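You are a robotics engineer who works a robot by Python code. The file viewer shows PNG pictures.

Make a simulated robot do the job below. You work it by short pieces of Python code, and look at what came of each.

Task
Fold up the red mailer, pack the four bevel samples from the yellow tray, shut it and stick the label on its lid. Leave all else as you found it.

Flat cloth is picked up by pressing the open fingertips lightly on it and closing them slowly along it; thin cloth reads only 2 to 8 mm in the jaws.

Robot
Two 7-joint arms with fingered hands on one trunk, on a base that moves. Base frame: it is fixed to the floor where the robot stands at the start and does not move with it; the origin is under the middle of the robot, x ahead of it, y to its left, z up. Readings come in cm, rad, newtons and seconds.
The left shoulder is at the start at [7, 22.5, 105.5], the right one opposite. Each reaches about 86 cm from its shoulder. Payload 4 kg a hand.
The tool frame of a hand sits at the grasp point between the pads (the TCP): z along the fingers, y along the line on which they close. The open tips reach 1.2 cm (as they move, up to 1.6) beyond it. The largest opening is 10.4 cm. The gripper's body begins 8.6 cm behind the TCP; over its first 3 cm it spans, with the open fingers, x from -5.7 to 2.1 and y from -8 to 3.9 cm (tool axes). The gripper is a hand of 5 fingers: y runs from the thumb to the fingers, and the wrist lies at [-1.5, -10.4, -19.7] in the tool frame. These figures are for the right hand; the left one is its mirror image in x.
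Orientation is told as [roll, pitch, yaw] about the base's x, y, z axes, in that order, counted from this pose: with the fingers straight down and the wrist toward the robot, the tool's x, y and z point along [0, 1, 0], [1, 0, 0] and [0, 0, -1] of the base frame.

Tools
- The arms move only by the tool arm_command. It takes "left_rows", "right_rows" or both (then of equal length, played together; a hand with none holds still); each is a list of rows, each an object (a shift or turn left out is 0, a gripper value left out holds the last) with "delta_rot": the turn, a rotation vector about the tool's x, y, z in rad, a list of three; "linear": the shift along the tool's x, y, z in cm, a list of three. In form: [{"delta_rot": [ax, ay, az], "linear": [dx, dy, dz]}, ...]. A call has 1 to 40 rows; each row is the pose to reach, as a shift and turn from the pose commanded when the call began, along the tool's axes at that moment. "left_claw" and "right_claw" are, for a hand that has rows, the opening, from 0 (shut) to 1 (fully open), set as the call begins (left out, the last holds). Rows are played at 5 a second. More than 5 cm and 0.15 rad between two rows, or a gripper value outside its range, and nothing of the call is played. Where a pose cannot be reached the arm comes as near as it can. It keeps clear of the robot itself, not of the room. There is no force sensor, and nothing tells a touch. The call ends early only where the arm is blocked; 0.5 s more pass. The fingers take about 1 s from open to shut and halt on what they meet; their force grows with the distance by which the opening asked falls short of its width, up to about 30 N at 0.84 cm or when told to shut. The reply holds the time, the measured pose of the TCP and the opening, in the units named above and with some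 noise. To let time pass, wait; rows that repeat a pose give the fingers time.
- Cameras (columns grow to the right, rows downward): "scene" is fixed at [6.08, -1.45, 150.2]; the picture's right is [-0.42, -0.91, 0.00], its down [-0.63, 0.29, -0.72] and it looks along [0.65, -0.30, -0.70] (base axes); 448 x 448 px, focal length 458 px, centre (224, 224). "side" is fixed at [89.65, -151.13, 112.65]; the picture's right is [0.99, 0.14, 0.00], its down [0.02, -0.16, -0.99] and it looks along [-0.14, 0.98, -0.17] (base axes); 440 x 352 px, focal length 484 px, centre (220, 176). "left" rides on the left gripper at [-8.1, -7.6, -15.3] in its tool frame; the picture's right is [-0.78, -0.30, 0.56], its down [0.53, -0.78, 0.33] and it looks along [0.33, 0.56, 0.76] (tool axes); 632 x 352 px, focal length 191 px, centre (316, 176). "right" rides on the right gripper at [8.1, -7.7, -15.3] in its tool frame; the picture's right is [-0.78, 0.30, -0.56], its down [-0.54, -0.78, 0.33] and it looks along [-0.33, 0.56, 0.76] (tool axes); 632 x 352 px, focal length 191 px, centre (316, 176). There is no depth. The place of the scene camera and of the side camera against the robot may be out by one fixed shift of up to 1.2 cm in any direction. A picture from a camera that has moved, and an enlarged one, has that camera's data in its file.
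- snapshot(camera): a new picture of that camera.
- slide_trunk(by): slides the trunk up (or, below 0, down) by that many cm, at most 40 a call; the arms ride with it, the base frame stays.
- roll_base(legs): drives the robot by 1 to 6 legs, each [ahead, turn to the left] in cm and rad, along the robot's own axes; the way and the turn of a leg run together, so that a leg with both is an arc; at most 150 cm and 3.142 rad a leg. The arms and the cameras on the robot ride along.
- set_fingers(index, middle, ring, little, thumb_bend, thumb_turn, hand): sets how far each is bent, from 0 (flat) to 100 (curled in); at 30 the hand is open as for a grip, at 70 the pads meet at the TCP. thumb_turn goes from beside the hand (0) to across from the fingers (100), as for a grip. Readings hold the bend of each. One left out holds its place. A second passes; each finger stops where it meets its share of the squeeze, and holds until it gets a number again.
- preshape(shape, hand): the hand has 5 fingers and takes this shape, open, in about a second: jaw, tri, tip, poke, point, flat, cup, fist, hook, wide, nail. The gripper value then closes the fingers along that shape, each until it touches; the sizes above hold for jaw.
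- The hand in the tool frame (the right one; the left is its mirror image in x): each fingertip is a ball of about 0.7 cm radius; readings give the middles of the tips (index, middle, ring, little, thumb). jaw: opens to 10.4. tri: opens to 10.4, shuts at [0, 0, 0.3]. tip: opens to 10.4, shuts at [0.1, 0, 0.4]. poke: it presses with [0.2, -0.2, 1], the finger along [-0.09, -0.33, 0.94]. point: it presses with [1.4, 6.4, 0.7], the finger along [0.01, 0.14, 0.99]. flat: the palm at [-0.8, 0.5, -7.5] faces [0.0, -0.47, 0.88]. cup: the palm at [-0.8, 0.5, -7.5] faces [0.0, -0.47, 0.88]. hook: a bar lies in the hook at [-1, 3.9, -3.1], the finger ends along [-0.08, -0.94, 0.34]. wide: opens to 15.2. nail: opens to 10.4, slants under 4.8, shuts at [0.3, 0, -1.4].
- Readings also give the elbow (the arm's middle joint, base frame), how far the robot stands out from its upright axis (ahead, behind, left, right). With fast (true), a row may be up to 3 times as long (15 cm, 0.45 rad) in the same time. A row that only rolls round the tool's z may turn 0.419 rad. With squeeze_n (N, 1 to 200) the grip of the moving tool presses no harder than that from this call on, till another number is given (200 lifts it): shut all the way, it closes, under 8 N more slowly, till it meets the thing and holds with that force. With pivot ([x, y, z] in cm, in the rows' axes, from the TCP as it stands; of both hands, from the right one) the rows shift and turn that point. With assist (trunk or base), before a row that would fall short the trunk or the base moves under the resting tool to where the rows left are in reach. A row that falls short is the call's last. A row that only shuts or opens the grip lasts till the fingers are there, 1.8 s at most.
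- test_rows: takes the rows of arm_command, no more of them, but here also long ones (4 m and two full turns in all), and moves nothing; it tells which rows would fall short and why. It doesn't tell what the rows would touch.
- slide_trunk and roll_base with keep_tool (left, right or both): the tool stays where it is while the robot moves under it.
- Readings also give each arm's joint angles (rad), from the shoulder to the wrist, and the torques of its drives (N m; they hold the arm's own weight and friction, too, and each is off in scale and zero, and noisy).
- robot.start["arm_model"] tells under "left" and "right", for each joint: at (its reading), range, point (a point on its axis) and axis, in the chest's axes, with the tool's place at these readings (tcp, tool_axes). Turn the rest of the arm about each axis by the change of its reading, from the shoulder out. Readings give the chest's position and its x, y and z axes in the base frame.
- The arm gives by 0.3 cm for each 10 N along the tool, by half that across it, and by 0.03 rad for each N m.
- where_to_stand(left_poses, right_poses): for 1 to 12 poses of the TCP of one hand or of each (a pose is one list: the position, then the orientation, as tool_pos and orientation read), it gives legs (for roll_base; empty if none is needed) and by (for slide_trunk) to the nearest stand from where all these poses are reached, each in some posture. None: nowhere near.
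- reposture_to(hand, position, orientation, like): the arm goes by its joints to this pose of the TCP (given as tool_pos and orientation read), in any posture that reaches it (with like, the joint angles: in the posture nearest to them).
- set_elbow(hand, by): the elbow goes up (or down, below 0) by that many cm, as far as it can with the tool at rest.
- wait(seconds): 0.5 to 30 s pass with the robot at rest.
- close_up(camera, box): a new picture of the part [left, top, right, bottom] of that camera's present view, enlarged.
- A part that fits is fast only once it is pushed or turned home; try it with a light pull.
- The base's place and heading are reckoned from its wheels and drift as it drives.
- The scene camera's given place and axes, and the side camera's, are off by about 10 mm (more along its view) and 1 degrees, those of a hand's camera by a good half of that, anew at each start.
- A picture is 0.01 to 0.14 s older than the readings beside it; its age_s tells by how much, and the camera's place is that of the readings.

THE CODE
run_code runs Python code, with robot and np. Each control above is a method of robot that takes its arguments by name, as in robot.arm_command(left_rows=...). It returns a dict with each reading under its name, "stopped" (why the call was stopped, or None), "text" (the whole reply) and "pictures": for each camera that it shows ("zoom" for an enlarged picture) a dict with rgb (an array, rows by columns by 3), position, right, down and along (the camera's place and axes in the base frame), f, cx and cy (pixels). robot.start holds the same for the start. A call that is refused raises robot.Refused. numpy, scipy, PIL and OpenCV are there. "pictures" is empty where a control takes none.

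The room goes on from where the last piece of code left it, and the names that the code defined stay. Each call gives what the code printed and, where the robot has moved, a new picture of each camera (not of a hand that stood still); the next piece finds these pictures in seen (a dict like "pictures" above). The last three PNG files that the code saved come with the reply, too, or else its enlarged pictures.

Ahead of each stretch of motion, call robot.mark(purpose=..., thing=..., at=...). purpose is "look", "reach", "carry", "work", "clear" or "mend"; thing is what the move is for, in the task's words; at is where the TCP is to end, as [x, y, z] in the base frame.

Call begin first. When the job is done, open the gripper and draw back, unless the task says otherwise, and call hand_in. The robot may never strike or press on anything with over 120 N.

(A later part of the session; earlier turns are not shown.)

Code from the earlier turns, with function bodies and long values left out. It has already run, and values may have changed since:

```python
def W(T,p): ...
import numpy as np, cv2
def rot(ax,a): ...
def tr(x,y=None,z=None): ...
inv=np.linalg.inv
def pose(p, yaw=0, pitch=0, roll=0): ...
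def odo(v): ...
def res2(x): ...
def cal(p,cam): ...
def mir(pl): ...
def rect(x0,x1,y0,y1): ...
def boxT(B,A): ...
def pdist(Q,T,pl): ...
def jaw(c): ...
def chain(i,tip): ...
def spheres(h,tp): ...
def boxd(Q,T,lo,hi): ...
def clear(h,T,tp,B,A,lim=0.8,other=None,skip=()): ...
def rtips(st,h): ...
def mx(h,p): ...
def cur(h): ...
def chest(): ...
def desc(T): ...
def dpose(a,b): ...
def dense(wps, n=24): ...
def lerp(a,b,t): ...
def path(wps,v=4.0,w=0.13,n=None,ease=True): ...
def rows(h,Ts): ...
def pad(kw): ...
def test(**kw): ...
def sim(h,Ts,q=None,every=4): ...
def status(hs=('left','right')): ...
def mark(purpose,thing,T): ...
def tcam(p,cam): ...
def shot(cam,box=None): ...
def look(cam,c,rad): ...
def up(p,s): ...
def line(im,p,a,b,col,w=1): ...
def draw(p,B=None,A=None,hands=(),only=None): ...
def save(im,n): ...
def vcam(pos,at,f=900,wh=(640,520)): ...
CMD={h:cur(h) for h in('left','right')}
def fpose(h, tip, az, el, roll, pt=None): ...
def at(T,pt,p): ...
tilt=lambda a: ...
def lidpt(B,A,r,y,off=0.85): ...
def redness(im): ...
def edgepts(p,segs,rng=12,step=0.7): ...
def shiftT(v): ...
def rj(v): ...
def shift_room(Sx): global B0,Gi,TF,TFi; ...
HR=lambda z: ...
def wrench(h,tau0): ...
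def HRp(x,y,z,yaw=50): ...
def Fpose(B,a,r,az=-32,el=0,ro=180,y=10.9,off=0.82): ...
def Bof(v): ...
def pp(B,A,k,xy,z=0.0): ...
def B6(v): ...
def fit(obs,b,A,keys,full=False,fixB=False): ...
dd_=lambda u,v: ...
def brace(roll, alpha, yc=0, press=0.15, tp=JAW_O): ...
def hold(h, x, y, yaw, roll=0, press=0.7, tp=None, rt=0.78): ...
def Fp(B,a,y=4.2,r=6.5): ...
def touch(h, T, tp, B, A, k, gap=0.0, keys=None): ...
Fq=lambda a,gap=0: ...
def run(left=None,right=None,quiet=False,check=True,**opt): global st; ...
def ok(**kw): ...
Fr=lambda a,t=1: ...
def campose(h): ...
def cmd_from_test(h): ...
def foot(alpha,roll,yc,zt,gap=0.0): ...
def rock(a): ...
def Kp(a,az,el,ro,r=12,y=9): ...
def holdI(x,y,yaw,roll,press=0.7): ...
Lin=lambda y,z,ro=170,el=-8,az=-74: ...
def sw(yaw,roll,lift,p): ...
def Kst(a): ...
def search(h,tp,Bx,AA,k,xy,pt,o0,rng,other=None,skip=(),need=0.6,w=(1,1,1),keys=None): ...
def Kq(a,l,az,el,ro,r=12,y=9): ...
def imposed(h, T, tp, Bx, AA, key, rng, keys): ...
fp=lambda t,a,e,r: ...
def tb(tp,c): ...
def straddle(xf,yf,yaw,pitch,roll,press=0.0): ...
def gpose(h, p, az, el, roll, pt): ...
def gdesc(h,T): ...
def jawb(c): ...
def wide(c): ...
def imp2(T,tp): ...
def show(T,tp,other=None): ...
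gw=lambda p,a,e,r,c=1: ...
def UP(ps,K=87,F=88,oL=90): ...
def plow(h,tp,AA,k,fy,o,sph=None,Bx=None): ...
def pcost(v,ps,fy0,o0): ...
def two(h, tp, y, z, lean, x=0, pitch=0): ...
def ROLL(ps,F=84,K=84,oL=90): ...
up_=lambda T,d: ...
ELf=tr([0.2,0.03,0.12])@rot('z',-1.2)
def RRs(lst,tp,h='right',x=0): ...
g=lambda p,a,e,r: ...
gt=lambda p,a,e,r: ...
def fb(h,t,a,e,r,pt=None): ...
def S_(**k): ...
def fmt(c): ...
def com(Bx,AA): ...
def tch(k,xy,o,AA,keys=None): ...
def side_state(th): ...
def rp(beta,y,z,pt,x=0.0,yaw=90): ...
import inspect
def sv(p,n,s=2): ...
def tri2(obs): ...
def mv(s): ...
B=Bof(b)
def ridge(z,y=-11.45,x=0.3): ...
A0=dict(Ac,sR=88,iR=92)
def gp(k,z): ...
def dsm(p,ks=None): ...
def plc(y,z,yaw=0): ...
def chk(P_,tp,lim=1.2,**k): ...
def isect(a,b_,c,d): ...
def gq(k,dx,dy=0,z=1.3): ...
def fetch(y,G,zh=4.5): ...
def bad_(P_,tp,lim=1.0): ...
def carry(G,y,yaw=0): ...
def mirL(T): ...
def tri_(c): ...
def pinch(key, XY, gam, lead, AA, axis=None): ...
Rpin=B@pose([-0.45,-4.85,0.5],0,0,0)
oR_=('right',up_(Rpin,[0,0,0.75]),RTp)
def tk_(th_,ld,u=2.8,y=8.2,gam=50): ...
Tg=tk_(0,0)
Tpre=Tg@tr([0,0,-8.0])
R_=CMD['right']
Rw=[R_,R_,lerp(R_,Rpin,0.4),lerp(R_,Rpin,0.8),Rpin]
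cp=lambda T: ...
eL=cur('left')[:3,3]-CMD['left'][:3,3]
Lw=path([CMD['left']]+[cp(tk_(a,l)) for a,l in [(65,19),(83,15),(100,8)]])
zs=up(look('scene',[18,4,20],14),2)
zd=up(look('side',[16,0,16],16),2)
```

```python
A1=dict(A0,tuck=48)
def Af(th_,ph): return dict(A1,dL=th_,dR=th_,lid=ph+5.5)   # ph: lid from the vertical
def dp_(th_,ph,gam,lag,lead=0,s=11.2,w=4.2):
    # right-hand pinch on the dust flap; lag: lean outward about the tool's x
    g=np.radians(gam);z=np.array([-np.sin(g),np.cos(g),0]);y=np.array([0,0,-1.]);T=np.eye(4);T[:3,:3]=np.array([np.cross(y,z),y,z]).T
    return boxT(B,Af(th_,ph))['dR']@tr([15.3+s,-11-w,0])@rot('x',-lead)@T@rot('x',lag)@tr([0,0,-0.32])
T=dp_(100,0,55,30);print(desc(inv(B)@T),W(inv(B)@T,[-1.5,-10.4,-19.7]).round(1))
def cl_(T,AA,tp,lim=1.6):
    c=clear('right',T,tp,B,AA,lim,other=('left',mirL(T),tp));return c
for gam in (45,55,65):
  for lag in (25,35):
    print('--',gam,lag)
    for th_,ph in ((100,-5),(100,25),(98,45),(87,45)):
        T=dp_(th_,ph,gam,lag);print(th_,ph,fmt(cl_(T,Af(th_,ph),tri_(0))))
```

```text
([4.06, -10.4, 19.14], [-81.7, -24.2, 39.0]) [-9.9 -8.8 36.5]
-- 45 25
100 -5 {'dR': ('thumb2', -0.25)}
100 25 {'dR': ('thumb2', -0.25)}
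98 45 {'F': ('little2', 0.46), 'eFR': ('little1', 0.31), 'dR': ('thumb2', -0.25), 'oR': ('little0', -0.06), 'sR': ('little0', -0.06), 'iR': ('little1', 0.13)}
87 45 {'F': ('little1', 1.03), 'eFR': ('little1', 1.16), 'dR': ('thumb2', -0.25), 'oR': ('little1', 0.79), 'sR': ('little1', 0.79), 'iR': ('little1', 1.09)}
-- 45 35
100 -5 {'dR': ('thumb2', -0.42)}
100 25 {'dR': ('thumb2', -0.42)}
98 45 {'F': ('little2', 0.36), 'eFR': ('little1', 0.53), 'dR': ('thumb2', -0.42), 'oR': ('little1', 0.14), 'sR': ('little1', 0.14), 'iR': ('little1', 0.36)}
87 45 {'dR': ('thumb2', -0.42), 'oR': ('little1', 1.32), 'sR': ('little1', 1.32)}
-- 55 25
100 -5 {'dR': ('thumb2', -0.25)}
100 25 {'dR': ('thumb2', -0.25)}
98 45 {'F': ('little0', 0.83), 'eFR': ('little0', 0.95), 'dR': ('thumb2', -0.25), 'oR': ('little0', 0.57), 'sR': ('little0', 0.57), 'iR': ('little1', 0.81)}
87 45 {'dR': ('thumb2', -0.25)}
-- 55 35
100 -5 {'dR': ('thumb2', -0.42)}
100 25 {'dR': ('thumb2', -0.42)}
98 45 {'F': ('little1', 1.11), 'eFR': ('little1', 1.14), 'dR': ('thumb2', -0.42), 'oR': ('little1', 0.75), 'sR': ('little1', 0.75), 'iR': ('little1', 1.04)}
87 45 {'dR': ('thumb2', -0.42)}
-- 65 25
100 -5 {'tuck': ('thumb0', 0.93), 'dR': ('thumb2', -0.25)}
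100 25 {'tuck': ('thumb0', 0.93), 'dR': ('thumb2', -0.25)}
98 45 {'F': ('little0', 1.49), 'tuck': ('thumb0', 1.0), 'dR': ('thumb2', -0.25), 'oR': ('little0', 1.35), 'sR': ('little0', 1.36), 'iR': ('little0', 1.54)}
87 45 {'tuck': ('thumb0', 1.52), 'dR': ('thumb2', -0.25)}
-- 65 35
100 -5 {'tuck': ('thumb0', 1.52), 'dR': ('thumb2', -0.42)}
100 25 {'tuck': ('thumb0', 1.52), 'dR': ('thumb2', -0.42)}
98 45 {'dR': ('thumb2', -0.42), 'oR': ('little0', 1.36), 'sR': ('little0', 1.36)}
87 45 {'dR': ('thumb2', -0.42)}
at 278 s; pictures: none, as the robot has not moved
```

```python
PH0=-6.1
keys=[(0,PH0,0,0),(3,PH0,0,14),(15,PH0,0,21),(35,PH0+1,8,14),(60,PH0+3,20,3),(82,0,28,0),(96,5,32,0),(96,25,32,0),(92,45,32,0)]
GAM=60
KD=[dp_(t,p,GAM,lg,ld) for t,p,lg,ld in keys]
for k_,T in zip(keys,KD):print(k_,desc(T),fmt(cl_(T,Af(*k_[:2]),tri_(0),2.0)))
Rg=KD[0];Rpre=Rg@tr([0,0,-6.5]);Lg=mirL(Rg);Lpre=mirL(Rpre)
R_=CMD['right']
Rw=path([R_,up_(R_,[0,0,4]),up_(R_,[-0.7,-1,10.5]),B@pose([-1.5,-14,16.5],0,0,12),B@pose([3,-20.5,24],0,-3,25),Rpre,Rg])
for T in Rw:print(desc(T),fmt(clear('right',T,tri_(0.6),B,Af(0,PH0),1.6)))
sim('right',Rw+path(KD),every=4)
Lw=path([CMD['left'],tk_(70,10),tk_(50,5)@tr([0,0,-1.5]),tk_(45,-8)@tr([0,0,-6.5]),lerp(tk_(45,-8)@tr([0,0,-9]),Lpre@tr([0,0,-3]),0.55),Lpre,Lg])
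for T in Lw:print(desc(T),fmt(clear('left',T,tri_(0.45),B,Af(0,PH0),1.6)))
sim('left',Lw+[mirL(T) for T in path(KD)],every=4)
```

```text
(0, -6.1, 0, 0) ([19.93, -16.28, 19.13], [-5.3, -6.1, 30.0]) {'dR': ('thumb2', -0.15)}
(3, -6.1, 0, 14) ([19.67, -16.24, 19.16], [-22.4, -5.8, 28.2]) {'dR': ('middle2', -0.3)}
(15, -6.1, 0, 21) ([18.78, -16.0, 19.25], [-41.5, -4.9, 26.4]) {'dR': ('middle2', -0.41)}
(35, -5.1, 8, 14) ([17.33, -15.25, 19.37], [-50.9, -10.5, 26.6]) {'dR': ('middle2', -0.3)}
(60, -3.0999999999999996, 20, 3) ([15.83, -13.8, 19.36], [-58.8, -19.1, 29.0]) {'dR': ('thumb2', -0.21)}
(82, 0, 28, 0) ([14.79, -12.18, 19.16], [-72.4, -24.0, 33.2]) {'dR': ('thumb2', -0.27)}
(96, 5, 32, 0) ([13.86, -11.05, 18.73], [-81.5, -26.2, 39.7]) {'dR': ('thumb2', -0.34)}
(96, 25, 32, 0) ([10.43, -10.73, 16.25], [-73.3, -20.0, 60.4]) {'dR': ('thumb2', -0.34)}
(92, 45, 32, 0) ([8.02, -10.81, 12.73], [-65.5, -9.1, 77.9]) {'F': ('little1', 1.89), 'dR': ('thumb2', -0.34), 'oR': ('little1', 1.7), 'sR': ('little1', 1.7), 'iR': ('little1', 1.99)}
([10.9, -4.88, 2.47], [-5.3, -0.0, 0.0]) {'base': ('middle2', 1.17), 'sR': ('little0', 1.41), 'iR': ('little0', 1.41), 'table': ('middle2', 1.37)}
([10.84, -4.93, 5.82], [-5.3, -0.0, 0.0]) {}
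([10.33, -5.47, 9.68], [-5.3, -0.0, 0.0]) {}
([9.7, -7.46, 12.86], [-5.3, 0.1, 1.9]) {}
([9.21, -10.9, 14.69], [-5.3, 0.2, 7.1]) {}
([9.01, -14.22, 16.78], [-5.3, -0.1, 12.5]) {}
([9.64, -17.01, 19.48], [-5.3, -0.7, 16.9]) {}
([10.96, -19.51, 22.21], [-5.3, -1.6, 21.1]) {}
([13.8, -20.75, 24.18], [-5.3, -3.5, 26.0]) {}
([17.7, -20.32, 24.56], [-5.3, -5.2, 28.6]) {}
([20.21, -18.75, 23.83], [-5.3, -6.1, 30.0]) {}
([20.08, -17.17, 20.88], [-5.3, -6.1, 30.0]) {}
([19.93, -16.28, 19.13], [-5.3, -6.1, 30.0]) {'dR': ('ring1', 1.37)}
0 [ 0.96  0.48 -1.33  1.96  0.41 -1.63  1.42] 0.0 elb [ -7. -35.  19.] wr [ 0. -5. 22.]
4 [ 1.05  0.71 -1.05  2.23  0.71 -1.71  1.37] 0.0 elb [ -8. -42.  24.] wr [ -2. -14.  34.]
8 [ 1.03  1.04 -0.7   2.04  1.23 -1.37  1.11] 0.0 elb [-15. -50.  28.] wr [  4. -30.  42.]
12 [ 1.01  0.84 -0.79  1.82  1.12 -1.28  1.08] 0.0 elb [-11. -46.  25.] wr [ 10. -27.  36.]
16 [ 1.05  0.78 -0.86  1.97  0.77 -1.55  1.63] 0.0 elb [-10. -44.  25.] wr [  6. -21.  37.]
20 [ 1.04  0.63 -0.83  2.03  0.73 -1.92  2.12] 0.0 elb [ -7. -40.  23.] wr [  5. -16.  38.]
24 [ 1.12  0.58 -1.01  2.1   0.76 -2.01  2.83] 0.14 elb [ -5. -39.  24.] wr [  1. -11.  37.]
26 [ 1.04  0.57 -1.11  2.26  0.47 -2.01  3.  ] 0.94 elb [ -6. -38.  22.] wr [-4. -9. 33.]
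27 [ 0.93  0.57 -1.16  2.33  0.22 -2.01  3.  ] 0.78 elb [ -8. -38.  19.] wr [-7. -9. 30.]
28 [ 0.83  0.59 -1.24  2.37 -0.04 -1.99  3.  ] 0.0 elb [-10. -39.  17.] wr [-10.  -9.  26.]
31 [ 0.57  0.64 -1.36  2.33 -0.64 -1.77  3.  ] 0.01 elb [-16. -41.  13.] wr [-14. -10.  17.]
([19.8, 7.22, 22.13], [174.7, 81.8, 139.9]) {'lid': ('thumb2', 0.77), 'tuck': ('middle1', -0.87)}
([19.8, 7.27, 22.57], [176.1, 88.0, 138.5]) {'lid': ('thumb2', 1.15), 'tuck': ('index2', -0.57)}
([19.78, 7.39, 23.08], [-6.3, 84.7, -39.0]) {'tuck': ('index1', -0.85)}
([19.77, 7.53, 23.59], [-5.6, 77.3, -39.7]) {'tuck': ('index1', -0.47)}
([19.75, 7.69, 24.08], [-5.2, 70.0, -40.1]) {'tuck': ('index1', 0.39)}
([19.72, 7.91, 24.47], [-5.4, 62.7, -40.0]) {'tuck': ('index1', 1.12)}
([19.67, 8.21, 24.91], [-5.5, 55.3, -39.9]) {'tuck': ('index2', 1.52)}
([19.59, 8.66, 25.58], [-5.3, 48.0, -40.0]) {}
([19.08, 9.78, 27.32], [-5.1, 40.7, -40.4]) {}
([18.52, 11.39, 29.02], [-5.2, 33.3, -40.3]) {}
([18.73, 13.09, 29.17], [-5.6, 26.1, -39.0]) {}
([19.75, 14.98, 29.09], [-5.9, 19.0, -36.9]) {}
([20.96, 16.39, 28.94], [-6.1, 12.0, -34.8]) {}
([22.01, 16.95, 28.34], [-6.1, 4.9, -32.9]) {}
([23.08, 17.31, 26.85], [-5.7, -2.2, -31.0]) {}
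([23.63, 17.17, 23.51], [-5.3, -6.1, -30.0]) {}
([23.19, 15.43, 20.7], [-5.3, -6.1, -30.0]) {}
([22.78, 14.31, 19.13], [-5.3, -6.1, -30.0]) {'dL': ('ring1', 1.37)}
0 [ 0.43  0.44 -0.6   1.52  0.18  0.75  0.46] 0.0 elb [-19.  36.   9.] wr [ 9. 22. 10.]
4 [ 0.43  0.59 -0.56  1.89  0.36  0.05  0.64] 0.0 elb [-20.  40.  11.] wr [ 4. 23. 19.]
8 [ 0.7   0.78 -0.61  2.05  0.73 -0.57  0.87] 0.0 elb [-17.  45.  18.] wr [ 3. 25. 31.]
12 [ 1.1   0.85 -0.72  1.79  1.29 -1.07  0.77] 0.0 elb [-13.  47.  27.] wr [ 9. 30. 42.]
16 [ 1.17  0.69 -0.87  1.53  1.3  -1.26  0.74] 0.0 elb [-9. 43. 27.] wr [16. 27. 38.]
20 [ 1.14  0.71 -0.94  1.72  1.   -1.3   1.22] 0.0 elb [-9. 43. 26.] wr [12. 23. 37.]
24 [ 1.16  0.62 -0.97  1.86  0.78 -1.66  1.81] 0.0 elb [-8. 41. 26.] wr [ 8. 17. 38.]
28 [ 1.08  0.54 -0.9   1.97  0.76 -1.85  2.36] 0.0 elb [-7. 39. 23.] wr [ 5. 14. 38.]
32 [ 0.87  0.62 -1.05  2.29  0.27 -1.77  2.77] 0.0 elb [-12.  41.  18.] wr [-5. 12. 30.]
36 [ 0.6   0.78 -1.3   2.31 -0.51 -1.42  3.  ] 0.0 elb [-19.  44.  15.] wr [-12.  14.  17.]
at 278 s; pictures: none, as the robot has not moved
```

```python
GAM=22;SW_=dict(s=10.2,w=3.7)
keys1=[(0,PH0,0),(3,PH0,12),(14,PH0+2,19),(32,PH0+6,12),(55,PH0+10,-8)]
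KD=[dp_(t,p,GAM,0,ld,**SW_) for t,p,ld in keys1]
for k_,T in zip(keys1,KD):print(k_,desc(T),gdesc('right',T),fmt(cl_(T,Af(*k_[:2]),tri_(0),2.0)))
print('index at',W(inv(boxT(B,Af(55,PH0+10))['dR'])@KD[-1],tri_(0)).round(2))
CO=0.45
def fp_(th_,ph,az,el,s=11.0,w=3.2,c=CO):
    p=W(boxT(np.eye(4),Af(th_,ph))['dR'],[15.3+s,-11-w,-0.78]);return gpose('right',p,az,el,0,tri_(c)[0])
keys2=[(58,4,46,-20),(78,5,52,-19),(97,7,58,-18),(97,25,66,-18),(96,45,74,-18),(95,58,78,-18)]
KE=[fp_(*k_) for k_ in keys2]
for k_,T in zip(keys2,KE):print(k_,desc(T),fmt(cl_(T,Af(*k_[:2]),tri_(CO),2.0)))
Rg=KD[0];Rpre=Rg@tr([0,0,-6.5]);Lg=mirL(Rg);Lpre=mirL(Rpre)
Rw=path([R_,up_(R_,[0,0,4]),up_(R_,[-0.7,-1,10.5]),B@pose([-1.0,-15,15.5],0,0,20),B@pose([4.5,-22.5,19.5],0,-3,50),Rpre,Rg])
for T in Rw:
    c=clear('right',T,tri_(0.6),B,Af(0,PH0),1.6)
    if c:print(desc(T),fmt(c))
print(len(Rw));sim('right',Rw+path(KD)+path(KE),every=4)
```

```text
(0, -6.1, 0) ([19.84, -15.91, 17.98], [-5.3, -6.1, 68.0]) [ 92.5 -21.9   6.6] {'dR': ('thumb2', -0.15)}
(3, -6.1, 12) ([19.58, -15.87, 18.0], [-20.4, -5.9, 66.4]) [ 77.5 -23.5   6.4] {'dR': ('middle2', -0.17)}
(14, -4.1, 19) ([18.45, -15.62, 18.08], [-38.4, -3.4, 65.8]) [ 58.5 -24.2   3.8] {'dR': ('middle2', -0.23)}
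(32, -0.09999999999999964, 12) ([16.67, -14.96, 18.04], [-49.3, -0.1, 67.9]) [ 46.  -22.1   0.1] {'dR': ('middle2', -0.17)}
(55, 3.9000000000000004, -8) ([14.98, -13.78, 17.79], [-52.4, 2.7, 70.9]) [ 42.  -19.1  -2.8] {'dR': ('thumb2', -0.17)}
index at [[ 26.31 -14.24  -0.66]
 [ 24.65 -14.87  -0.75]
 [ 25.4  -21.17  -0.1 ]
 [ 24.47 -22.11  -0.03]
 [ 25.53 -14.87   0.73]]
(58, 4, 46, -20) ([13.38, -11.98, 17.81], [-49.3, -0.0, 70.0]) {'dR': ('index2', -0.04)}
(78, 5, 52, -19) ([12.44, -11.24, 17.69], [-43.3, -0.0, 71.0]) {'dR': ('index2', -0.04)}
(97, 7, 58, -18) ([11.72, -10.41, 17.5], [-37.3, 0.0, 72.0]) {'dR': ('index2', -0.04)}
(97, 25, 66, -18) ([8.54, -10.53, 15.56], [-29.3, -0.0, 72.0]) {'dR': ('index2', -0.04)}
(96, 45, 74, -18) ([5.97, -10.78, 12.45], [-21.3, -0.0, 72.0]) {'dR': ('index2', -0.04)}
(95, 58, 78, -18) ([4.97, -10.97, 10.04], [-17.3, -0.0, 72.0]) {'F': ('thumb2', 1.51), 'eFR': ('middle2', 1.0), 'dR': ('index2', -0.04), 'oR': ('middle2', 0.51), 'sR': ('middle2', 0.51), 'iR': ('middle2', 0.59)}
([10.9, -4.88, 2.37], [-5.3, -0.0, 0.0]) {'base': ('middle2', 1.07), 'sR': ('little0', 1.39), 'iR': ('little0', 1.39), 'table': ('middle2', 1.27)}
([19.84, -15.91, 17.98], [-5.3, -6.1, 68.0]) {'dR': ('ring1', 0.86)}
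16
0 [ 0.96  0.48 -1.33  1.95  0.41 -1.63  1.42] 0.0 elb [ -7. -35.  19.] wr [ 0. -5. 22.]
4 [ 1.03  0.71 -1.06  2.22  0.68 -1.67  1.38] 0.0 elb [ -9. -42.  23.] wr [ -1. -14.  33.]
8 [ 0.74  1.25 -0.71  2.16  1.19 -0.91  1.19] 0.0 elb [-22. -53.  28.] wr [  0. -33.  33.]
12 [ 0.64  1.16 -0.63  1.8   1.81 -0.63  0.77] 0.0 elb [-22. -52.  25.] wr [  7. -40.  28.]
16 [ 0.7   1.03 -0.78  1.83  1.44 -0.5   1.14] 0.0 elb [-19. -50.  23.] wr [  7. -33.  25.]
20 [ 0.48  0.9  -0.6   2.15  0.37 -0.87  2.09] 0.0 elb [-20. -48.  18.] wr [  0. -26.  26.]
24 [ 0.3   0.64 -0.67  2.32 -0.35 -1.25  2.32] 0.0 elb [-22. -41.  10.] wr [ -7. -17.  22.]
28 [ 0.1   0.96 -0.63  2.39 -0.16 -0.69  2.37] 0.0 elb [-28. -49.  16.] wr [-10. -23.  19.]
30 [-0.03  1.02 -0.61  2.29 -0.24 -0.39  2.42] 0.0 elb [-30. -50.  17.] wr [-11. -26.  15.]
at 278 s; pictures: none, as the robot has not moved
```

```python
print(np.round(robot.start['arm_model']['right']['range'],2).tolist())
SW_=dict(s=10.2,w=4.0)
KD=[dp_(t,p,GAM,0,ld,**SW_) for t,p,ld in keys1]
Rg=KD[0];Rpre=Rg@tr([0,0,-6.0]);Lg=mirL(Rg);Lpre=mirL(Rpre)
Rw=path([R_,up_(R_,[0,0,4]),up_(R_,[-0.7,-1,10.5]),B@pose([-1.0,-15,15.5],0,0,20),B@pose([4.5,-22.5,19.5],0,-3,50),Rpre,Rg])
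L1=tk_(55,5)@tr([0,0,-2.0]);L2=tk_(48,-2)@tr([0,0,-6.8]);L3=up_(lerp(L2,Lpre,0.55),[-1.2,2.5,1.0])
Lw=path([CMD['left'],cp(tk_(75,8)),L1,L2,L3,cp(Lpre),cp(Lg)])
for T in Lw:print(desc(T),fmt(clear('left',T,tri_(0.45),B,Af(0,PH0),1.6)))
Rw=[R_]*3+Rw
print(len(Lw),len(Rw));kw=pad({'left':Lw,'right':Rw})
for Tl,Tr in zip(kw['left'],kw['right']):
    c={k:v for k,v in clear('right',Tr,tri_(0.8),B,Af(0,PH0),1.2,other=('left',Tl,tri_(0.45))).items() if k not in('base','table')}
    if c:print('R',desc(Tr)[0],fmt(c))
print(robot.test_rows(left_rows=rows('left',kw['left']),right_rows=rows('right',kw['right']))['text'].split('\n')[0])
```

```text
[[-1.15, 2.97], [-0.4, 2.57], [-2.57, 2.57], [0.03, 2.51], [-2.86, 2.86], [-2.01, 2.01], [-3.0, 3.0]]
([19.87, 7.2, 21.98], [174.7, 81.7, 139.9]) {'F': ('cam', 1.48), 'lid': ('thumb2', 0.68), 'tuck': ('middle1', -0.82), 'oL': ('cam', 1.49)}
([19.94, 7.19, 22.25], [175.8, 87.8, 138.9]) {'lid': ('thumb2', 0.96), 'tuck': ('middle1', -0.75)}
([19.98, 7.19, 22.64], [-6.1, 85.0, -39.2]) {'lid': ('thumb2', 1.35), 'tuck': ('index1', -0.86)}
([19.98, 7.19, 23.11], [-5.4, 77.8, -39.9]) {'tuck': ('index1', -0.85)}
([19.89, 7.37, 23.64], [-5.2, 70.6, -40.1]) {'tuck': ('index1', 0.05)}
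([19.61, 7.91, 24.28], [-5.4, 63.3, -40.0]) {'tuck': ('index1', 0.86)}
([19.22, 8.69, 25.11], [-5.4, 56.1, -40.0]) {'tuck': ('index2', 1.27)}
([18.54, 9.85, 26.64], [-5.4, 48.9, -39.7]) {}
([17.63, 11.69, 28.63], [-5.4, 41.7, -39.5]) {}
([17.69, 13.72, 28.57], [-4.6, 35.0, -42.4]) {}
([18.15, 15.84, 27.78], [-3.4, 28.8, -46.6]) {}
([18.8, 17.65, 26.7], [-2.6, 22.8, -50.8]) {}
([19.54, 18.8, 25.5], [-2.3, 16.7, -54.9]) {}
([20.42, 19.08, 24.32], [-2.7, 10.6, -58.5]) {}
([21.56, 19.2, 23.13], [-3.4, 4.3, -62.0]) {}
([22.82, 19.29, 21.72], [-4.4, -1.8, -65.5]) {}
([23.68, 18.74, 19.17], [-5.3, -6.1, -68.0]) {}
([23.31, 15.66, 18.08], [-5.3, -6.1, -68.0]) {}
([22.98, 13.83, 17.55], [-5.3, -6.1, -68.0]) {'dL': ('ring1', 0.83)}
19 19
R [10.9, -4.88, 0.5] {'F': ('thumb1', 1.08), 'oR': ('palm', 1.18), 'sR': ('palm', 0.67), 'iR': ('palm', 0.67)}
R [10.9, -4.88, 0.5] {'F': ('thumb1', 1.08), 'oR': ('palm', 1.18), 'sR': ('palm', 0.67), 'iR': ('palm', 0.67)}
R [10.9, -4.88, 0.5] {'F': ('thumb1', 1.08), 'oR': ('palm', 1.18), 'sR': ('palm', 0.67), 'iR': ('palm', 0.67)}
R [10.9, -4.88, 2.35] {'F': ('thumb1', 1.16)}
R [19.82, -16.21, 17.98] {'dR': ('ring1', 1.15)}
every row is in reach
at 278 s; pictures: scene, side
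```

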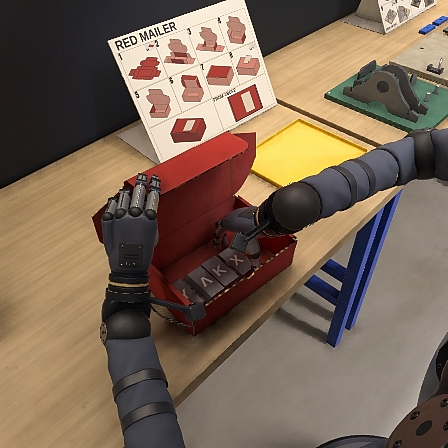

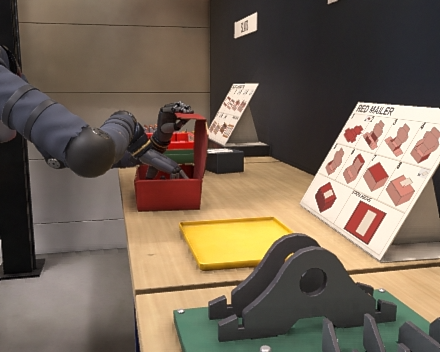

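```python
Lw=path([CMD['left'],cp(tk_(75,8)),L1,L2,L3,cp(Lpre)])
Rw=[R_]*4+path([R_,up_(R_,[0,0,4]),up_(R_,[-0.7,-1,10.5]),B@pose([-1.0,-15,15.5],0,0,20),B@pose([4.5,-22.5,19.5],0,-3,50),Rpre])
print(len(Lw),len(Rw))
mark('reach','red mailer: dust flaps',Rg)
run(left=Lw,right=Rw,left_claw=0.45)
zs=up(look('scene',[16,0,16],22),2);save(draw(zs,B,Af(0,PH0)),'a.png')
zd=up(look('side',[16,0,16],16),2);save(draw(zd,B,Af(0,PH0),only=['tuck','lid','oR','dR']),'b.png')
```

```text
17 18
t 283.1
left ([23.45, 19.63, 20.07], [-5.2, -5.2, -68.4]) err [-0.29  0.29  0.28] [-0.5 -0.8  0.2] open 4.69 [52.0, 52.0, 95.0, 96.0, 52.0, 100.0] 
   q [0.864, 0.82, -0.679, 1.382, 1.963, -0.915, 0.435] tau [14.04, 6.52, 6.5, 3.45, 0.61, 0.77, -0.05] elb [-14.  46.  21.] 
   tips [[26.58, 18.66, 20.43], [26.32, 19.3, 18.79], [23.34, 25.81, 19.88], [23.21, 26.75, 19.07], [20.31, 19.63, 20.2]]
right ([19.6, -21.79, 20.24], [-5.2, -5.6, 68.1]) err [ 0.06 -0.02  0.02] [ 0.  -0.5  0.2] open 8.87 [36.0, 36.0, 95.0, 96.0, 36.0, 98.0] 
   q [0.628, 1.1, -0.602, 1.751, 1.834, -0.623, 0.75] tau [12.94, 9.34, 7.33, 3.29, 0.48, 0.81, -0.04] elb [-21. -52.  23.] 
   tips [[24.9, -21.52, 20.44], [24.61, -22.22, 18.82], [18.35, -27.87, 20.06], [18.09, -28.83, 19.33], [14.45, -21.06, 20.52]]
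at 283 s; pictures: scene, right, left, side, a.png, b.png
```

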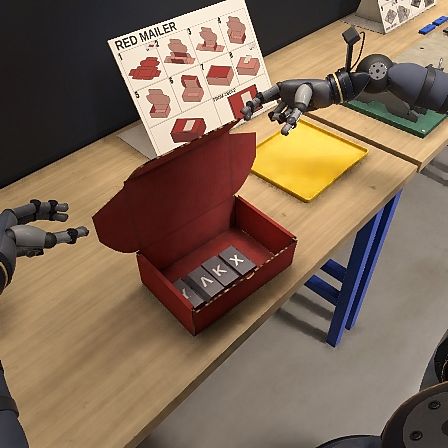

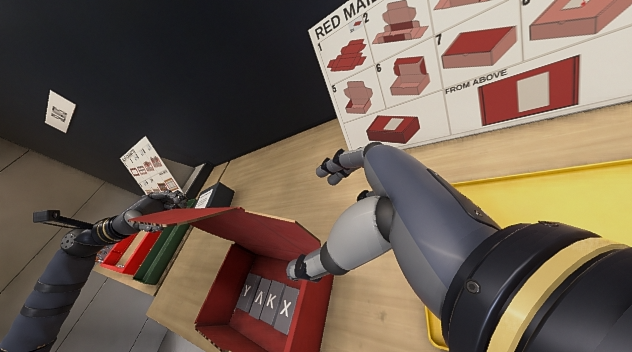

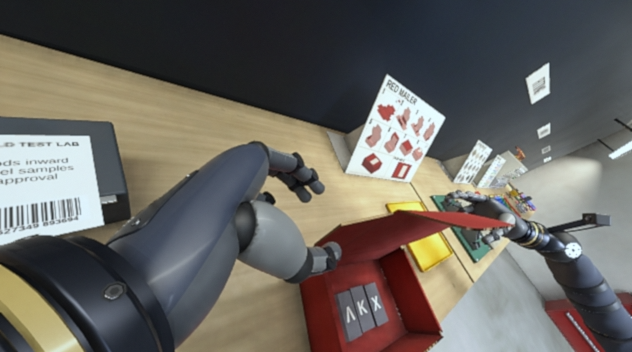

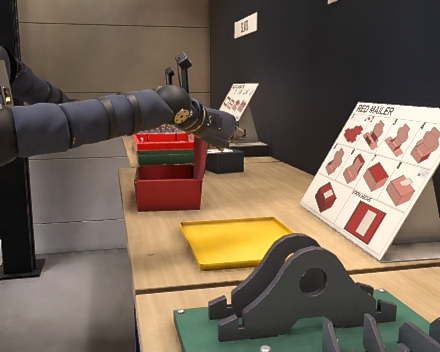

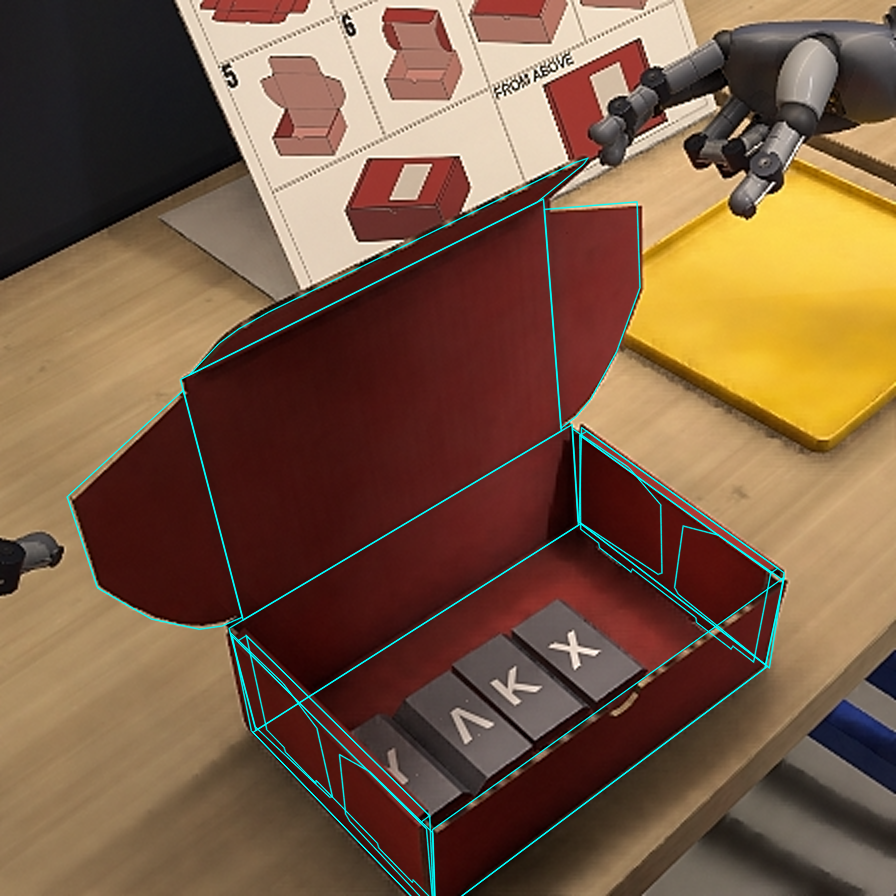

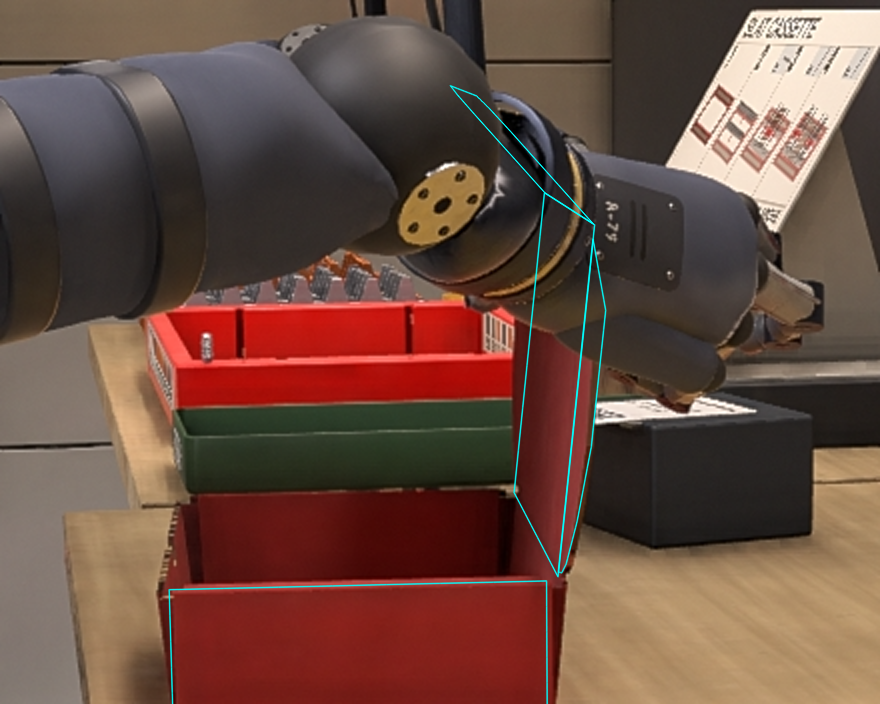

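```python
LB1=shot('left',[0,100,170,260])
eL=cur('left')[:3,3]-CMD['left'][:3,3]+np.array([0,0.1,0.05]);cp=lambda T:tr(-eL)@T
mark('reach','red mailer: dust flaps',Rg)
run(left=path([CMD['left'],cp(Lg)],n=3),right=path([CMD['right'],Rg],n=3),left_claw=0.3,right_claw=0.3,quiet=True)
P1=[Rg]*2+path(KD)
mark('work','red mailer: fold the dust flaps in',P1[-1])
run(left=[cp(mirL(T)) for T in P1],right=P1,left_claw=0.0,right_claw=0.0,squeeze_n=20)
zs=up(look('scene',[16,0,16],20),2);save(draw(zs,B,Af(55,4),only=['tuck','lid','dL','dR','oL','oR','F']),'a.png')
pL=shot('left');pR=shot('right')
save(draw(up(pL,2),B,Af(55,4),only=['tuck','lid','dL','dR','oL','oR','F']),'b.png');save(draw(up(pR,2),B,Af(55,4),only=['tuck','lid','dL','dR','oL','oR','F']),'c.png')
```

```text
t 288.2
left ([17.48, 12.97, 17.73], [42.1, 3.4, -71.9]) err [-0.04  0.41  0.28] [-0.3 -1.3  0.3] open 0.07 [70.0, 71.0, 100.0, 100.0, 69.0, 100.0] 
   q [0.344, 0.667, -0.614, 2.208, -0.133, -0.953, 2.197] tau [9.48, 2.0, 3.33, 6.93, -0.41, 2.23, 0.01] elb [-23.  42.  11.] 
   tips [[18.23, 12.69, 18.64], [17.68, 13.42, 16.44], [12.48, 17.9, 17.34], [11.95, 18.58, 16.38], [17.0, 12.31, 17.81]]
right ([14.8, -14.33, 17.98], [-52.9, 2.8, 71.3]) err [ 0.08 -0.4   0.2 ] [ 0.2 -0.4 -0.5] open 0.01 [70.0, 71.0, 100.0, 100.0, 70.0, 100.0] 
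   q [0.272, 0.627, -0.644, 2.342, -0.363, -1.257, 2.3] tau [9.08, 2.78, 2.3, 6.3, 0.32, 1.4, -0.2] elb [-23. -41.   9.] 
   tips [[15.58, -14.35, 18.38], [15.2, -14.72, 17.14], [8.98, -18.17, 17.7], [8.23, -18.53, 16.74], [14.57, -13.54, 17.93]]
at 288 s; pictures: scene, right, left, side, a.png, b.png, c.png
```

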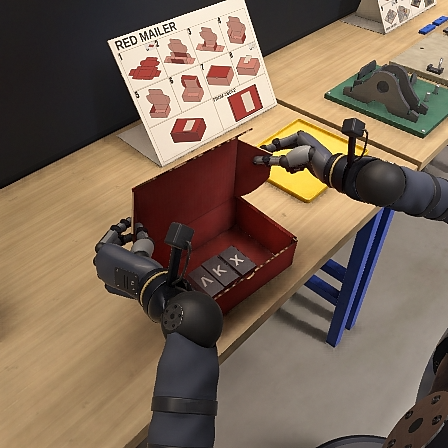

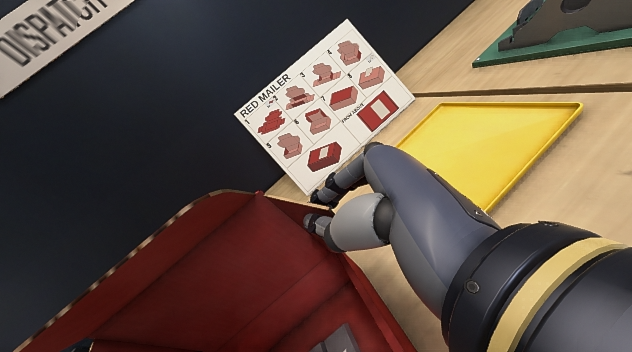

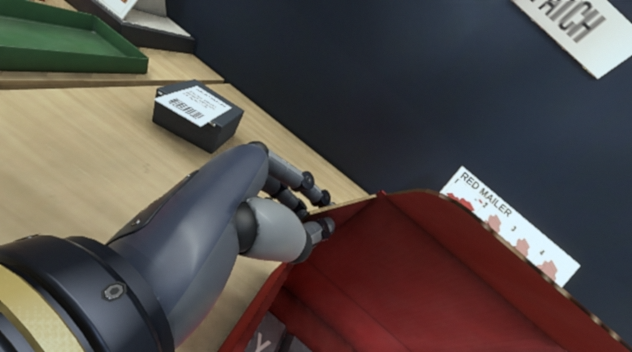

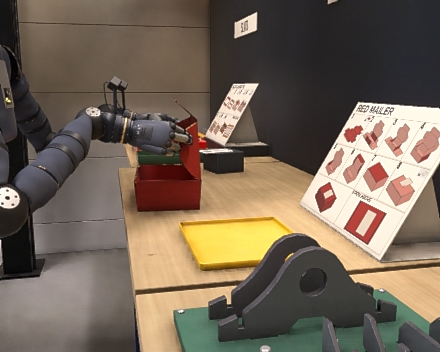

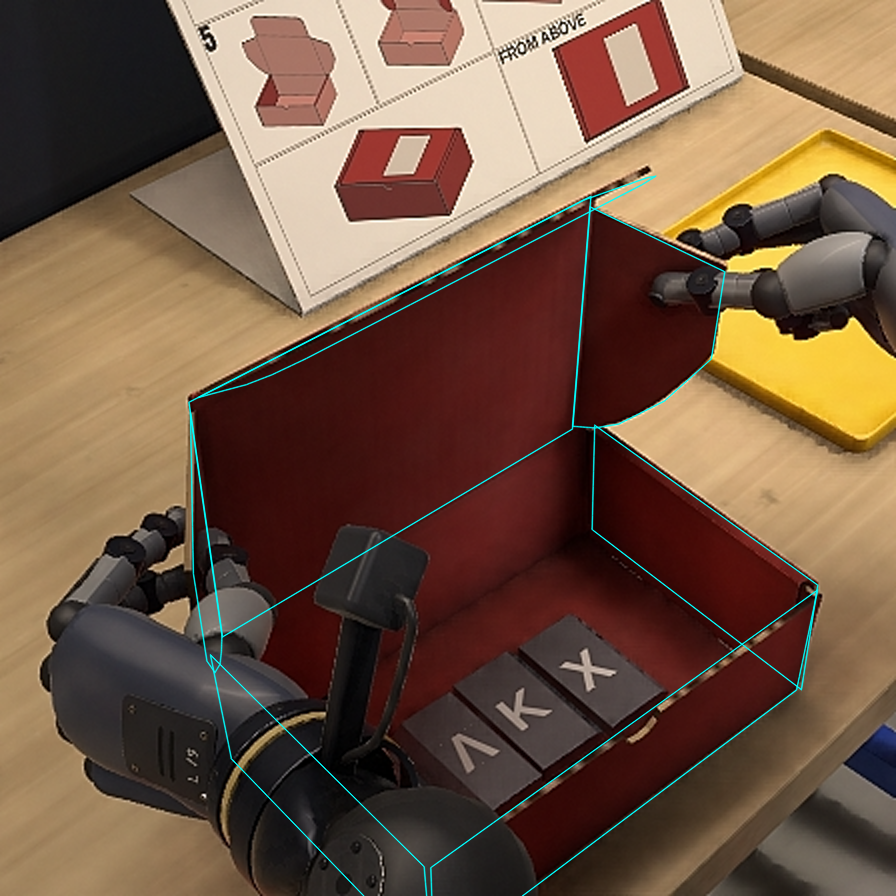

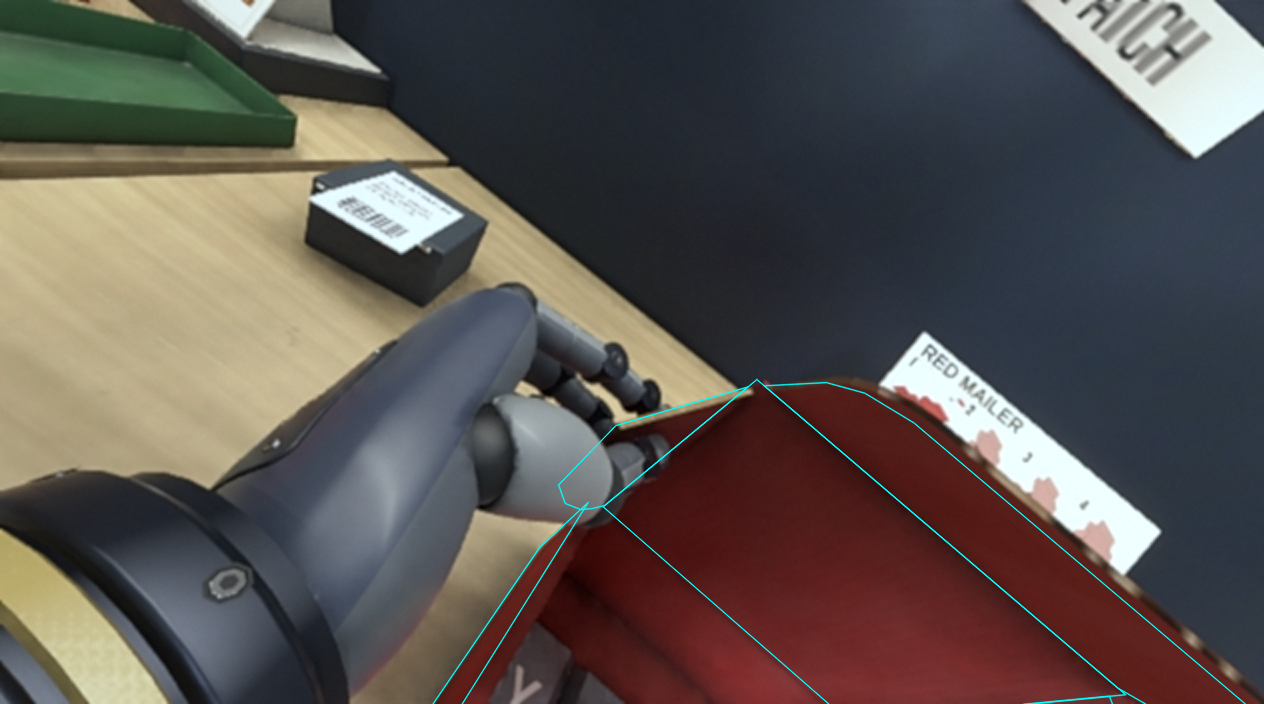

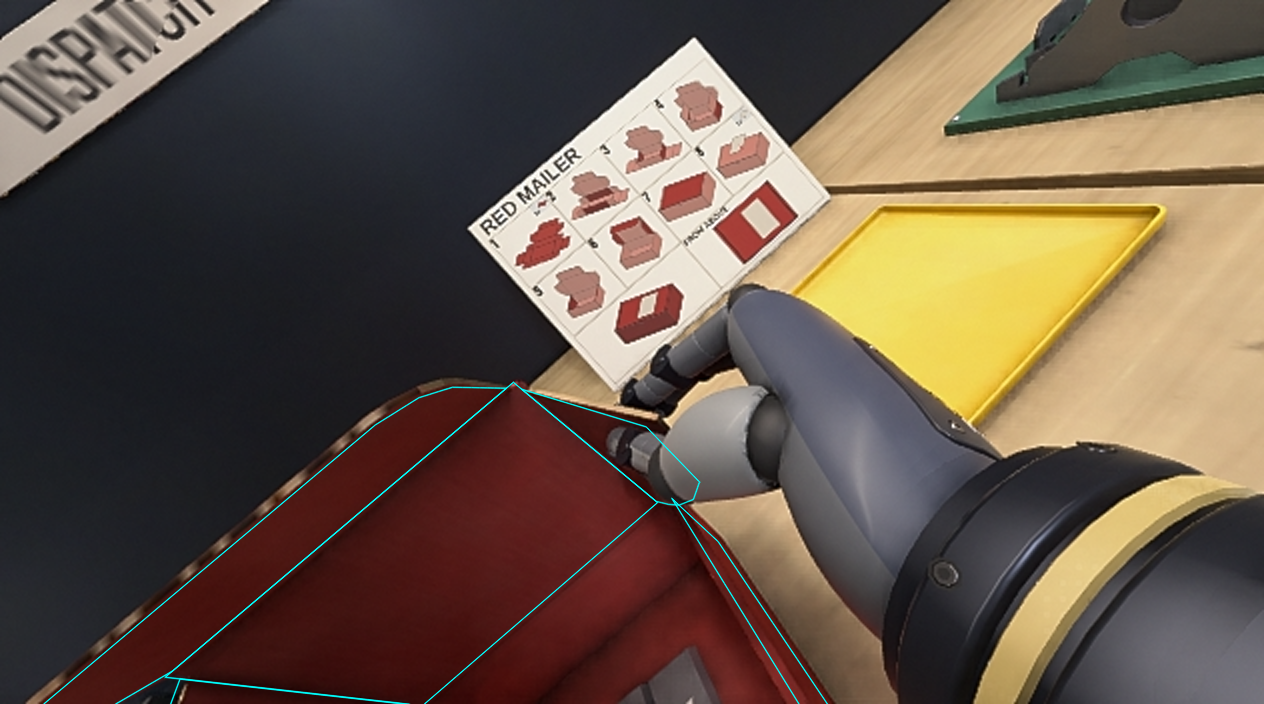

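```python
LB2=shot('left',[140,70,255,160])
keys2=[(60,4,46,-20),(78,5,52,-19),(99,8,58,-18)]
KE=[fp_(*k_,s=11.0,w=3.3) for k_ in keys2]
P2=[lerp(CMD['right'],KE[0],0.6),KE[0]]+path(KE,n=4)
mark('work','red mailer: fold the dust flaps in',P2[-1])
run(left=[cp(mirL(T)) for T in P2],right=P2,left_claw=CO,right_claw=CO)
AA=Af(99,8);only=['tuck','lid','dL','dR','oL','oR','F']
zs=up(look('scene',[16,0,14],18),2);save(draw(zs,B,AA,only=only),'a.png')
pL=shot('left');pR=shot('right')
save(draw(up(pL,2),B,AA,only=only),'b.png');save(draw(up(pR,2),B,AA,only=only),'c.png')
```

```text
t 290.1
left ([13.47, 9.85, 17.07], [27.1, 0.6, -72.8]) err [-0.14  0.28 -0.01] [-0.5 -0.9  0.4] open 5.03 [49.0, 52.0, 96.0, 96.0, 50.0, 100.0] 
   q [0.332, 0.799, -0.641, 2.243, 0.113, -0.723, 2.129] tau [8.47, 4.79, 4.05, 6.25, -0.19, 1.62, -0.17] elb [-24.  45.  14.] 
   tips [[16.91, 10.98, 17.8], [16.28, 11.15, 16.15], [10.11, 14.96, 16.38], [9.46, 15.68, 15.47], [10.75, 8.22, 16.97]]
right ([11.41, -10.2, 17.65], [-37.8, 0.2, 72.4]) err [-0.03  0.05  0.25] [ 0.2 -0.4 -0.5] open 5.01 [48.0, 53.0, 96.0, 97.0, 51.0, 100.0] 
   q [0.243, 0.742, -0.656, 2.4, -0.183, -1.038, 2.295] tau [8.62, 4.51, 2.82, 6.15, -0.08, 1.23, -0.25] elb [-24. -44.  11.] 
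   tips [[14.57, -11.87, 18.35], [13.79, -11.95, 16.7], [7.22, -14.63, 16.94], [6.41, -15.27, 16.09], [9.03, -8.02, 17.55]]
at 291 s; pictures: scene, right, left, side, a.png, b.png, c.png
```

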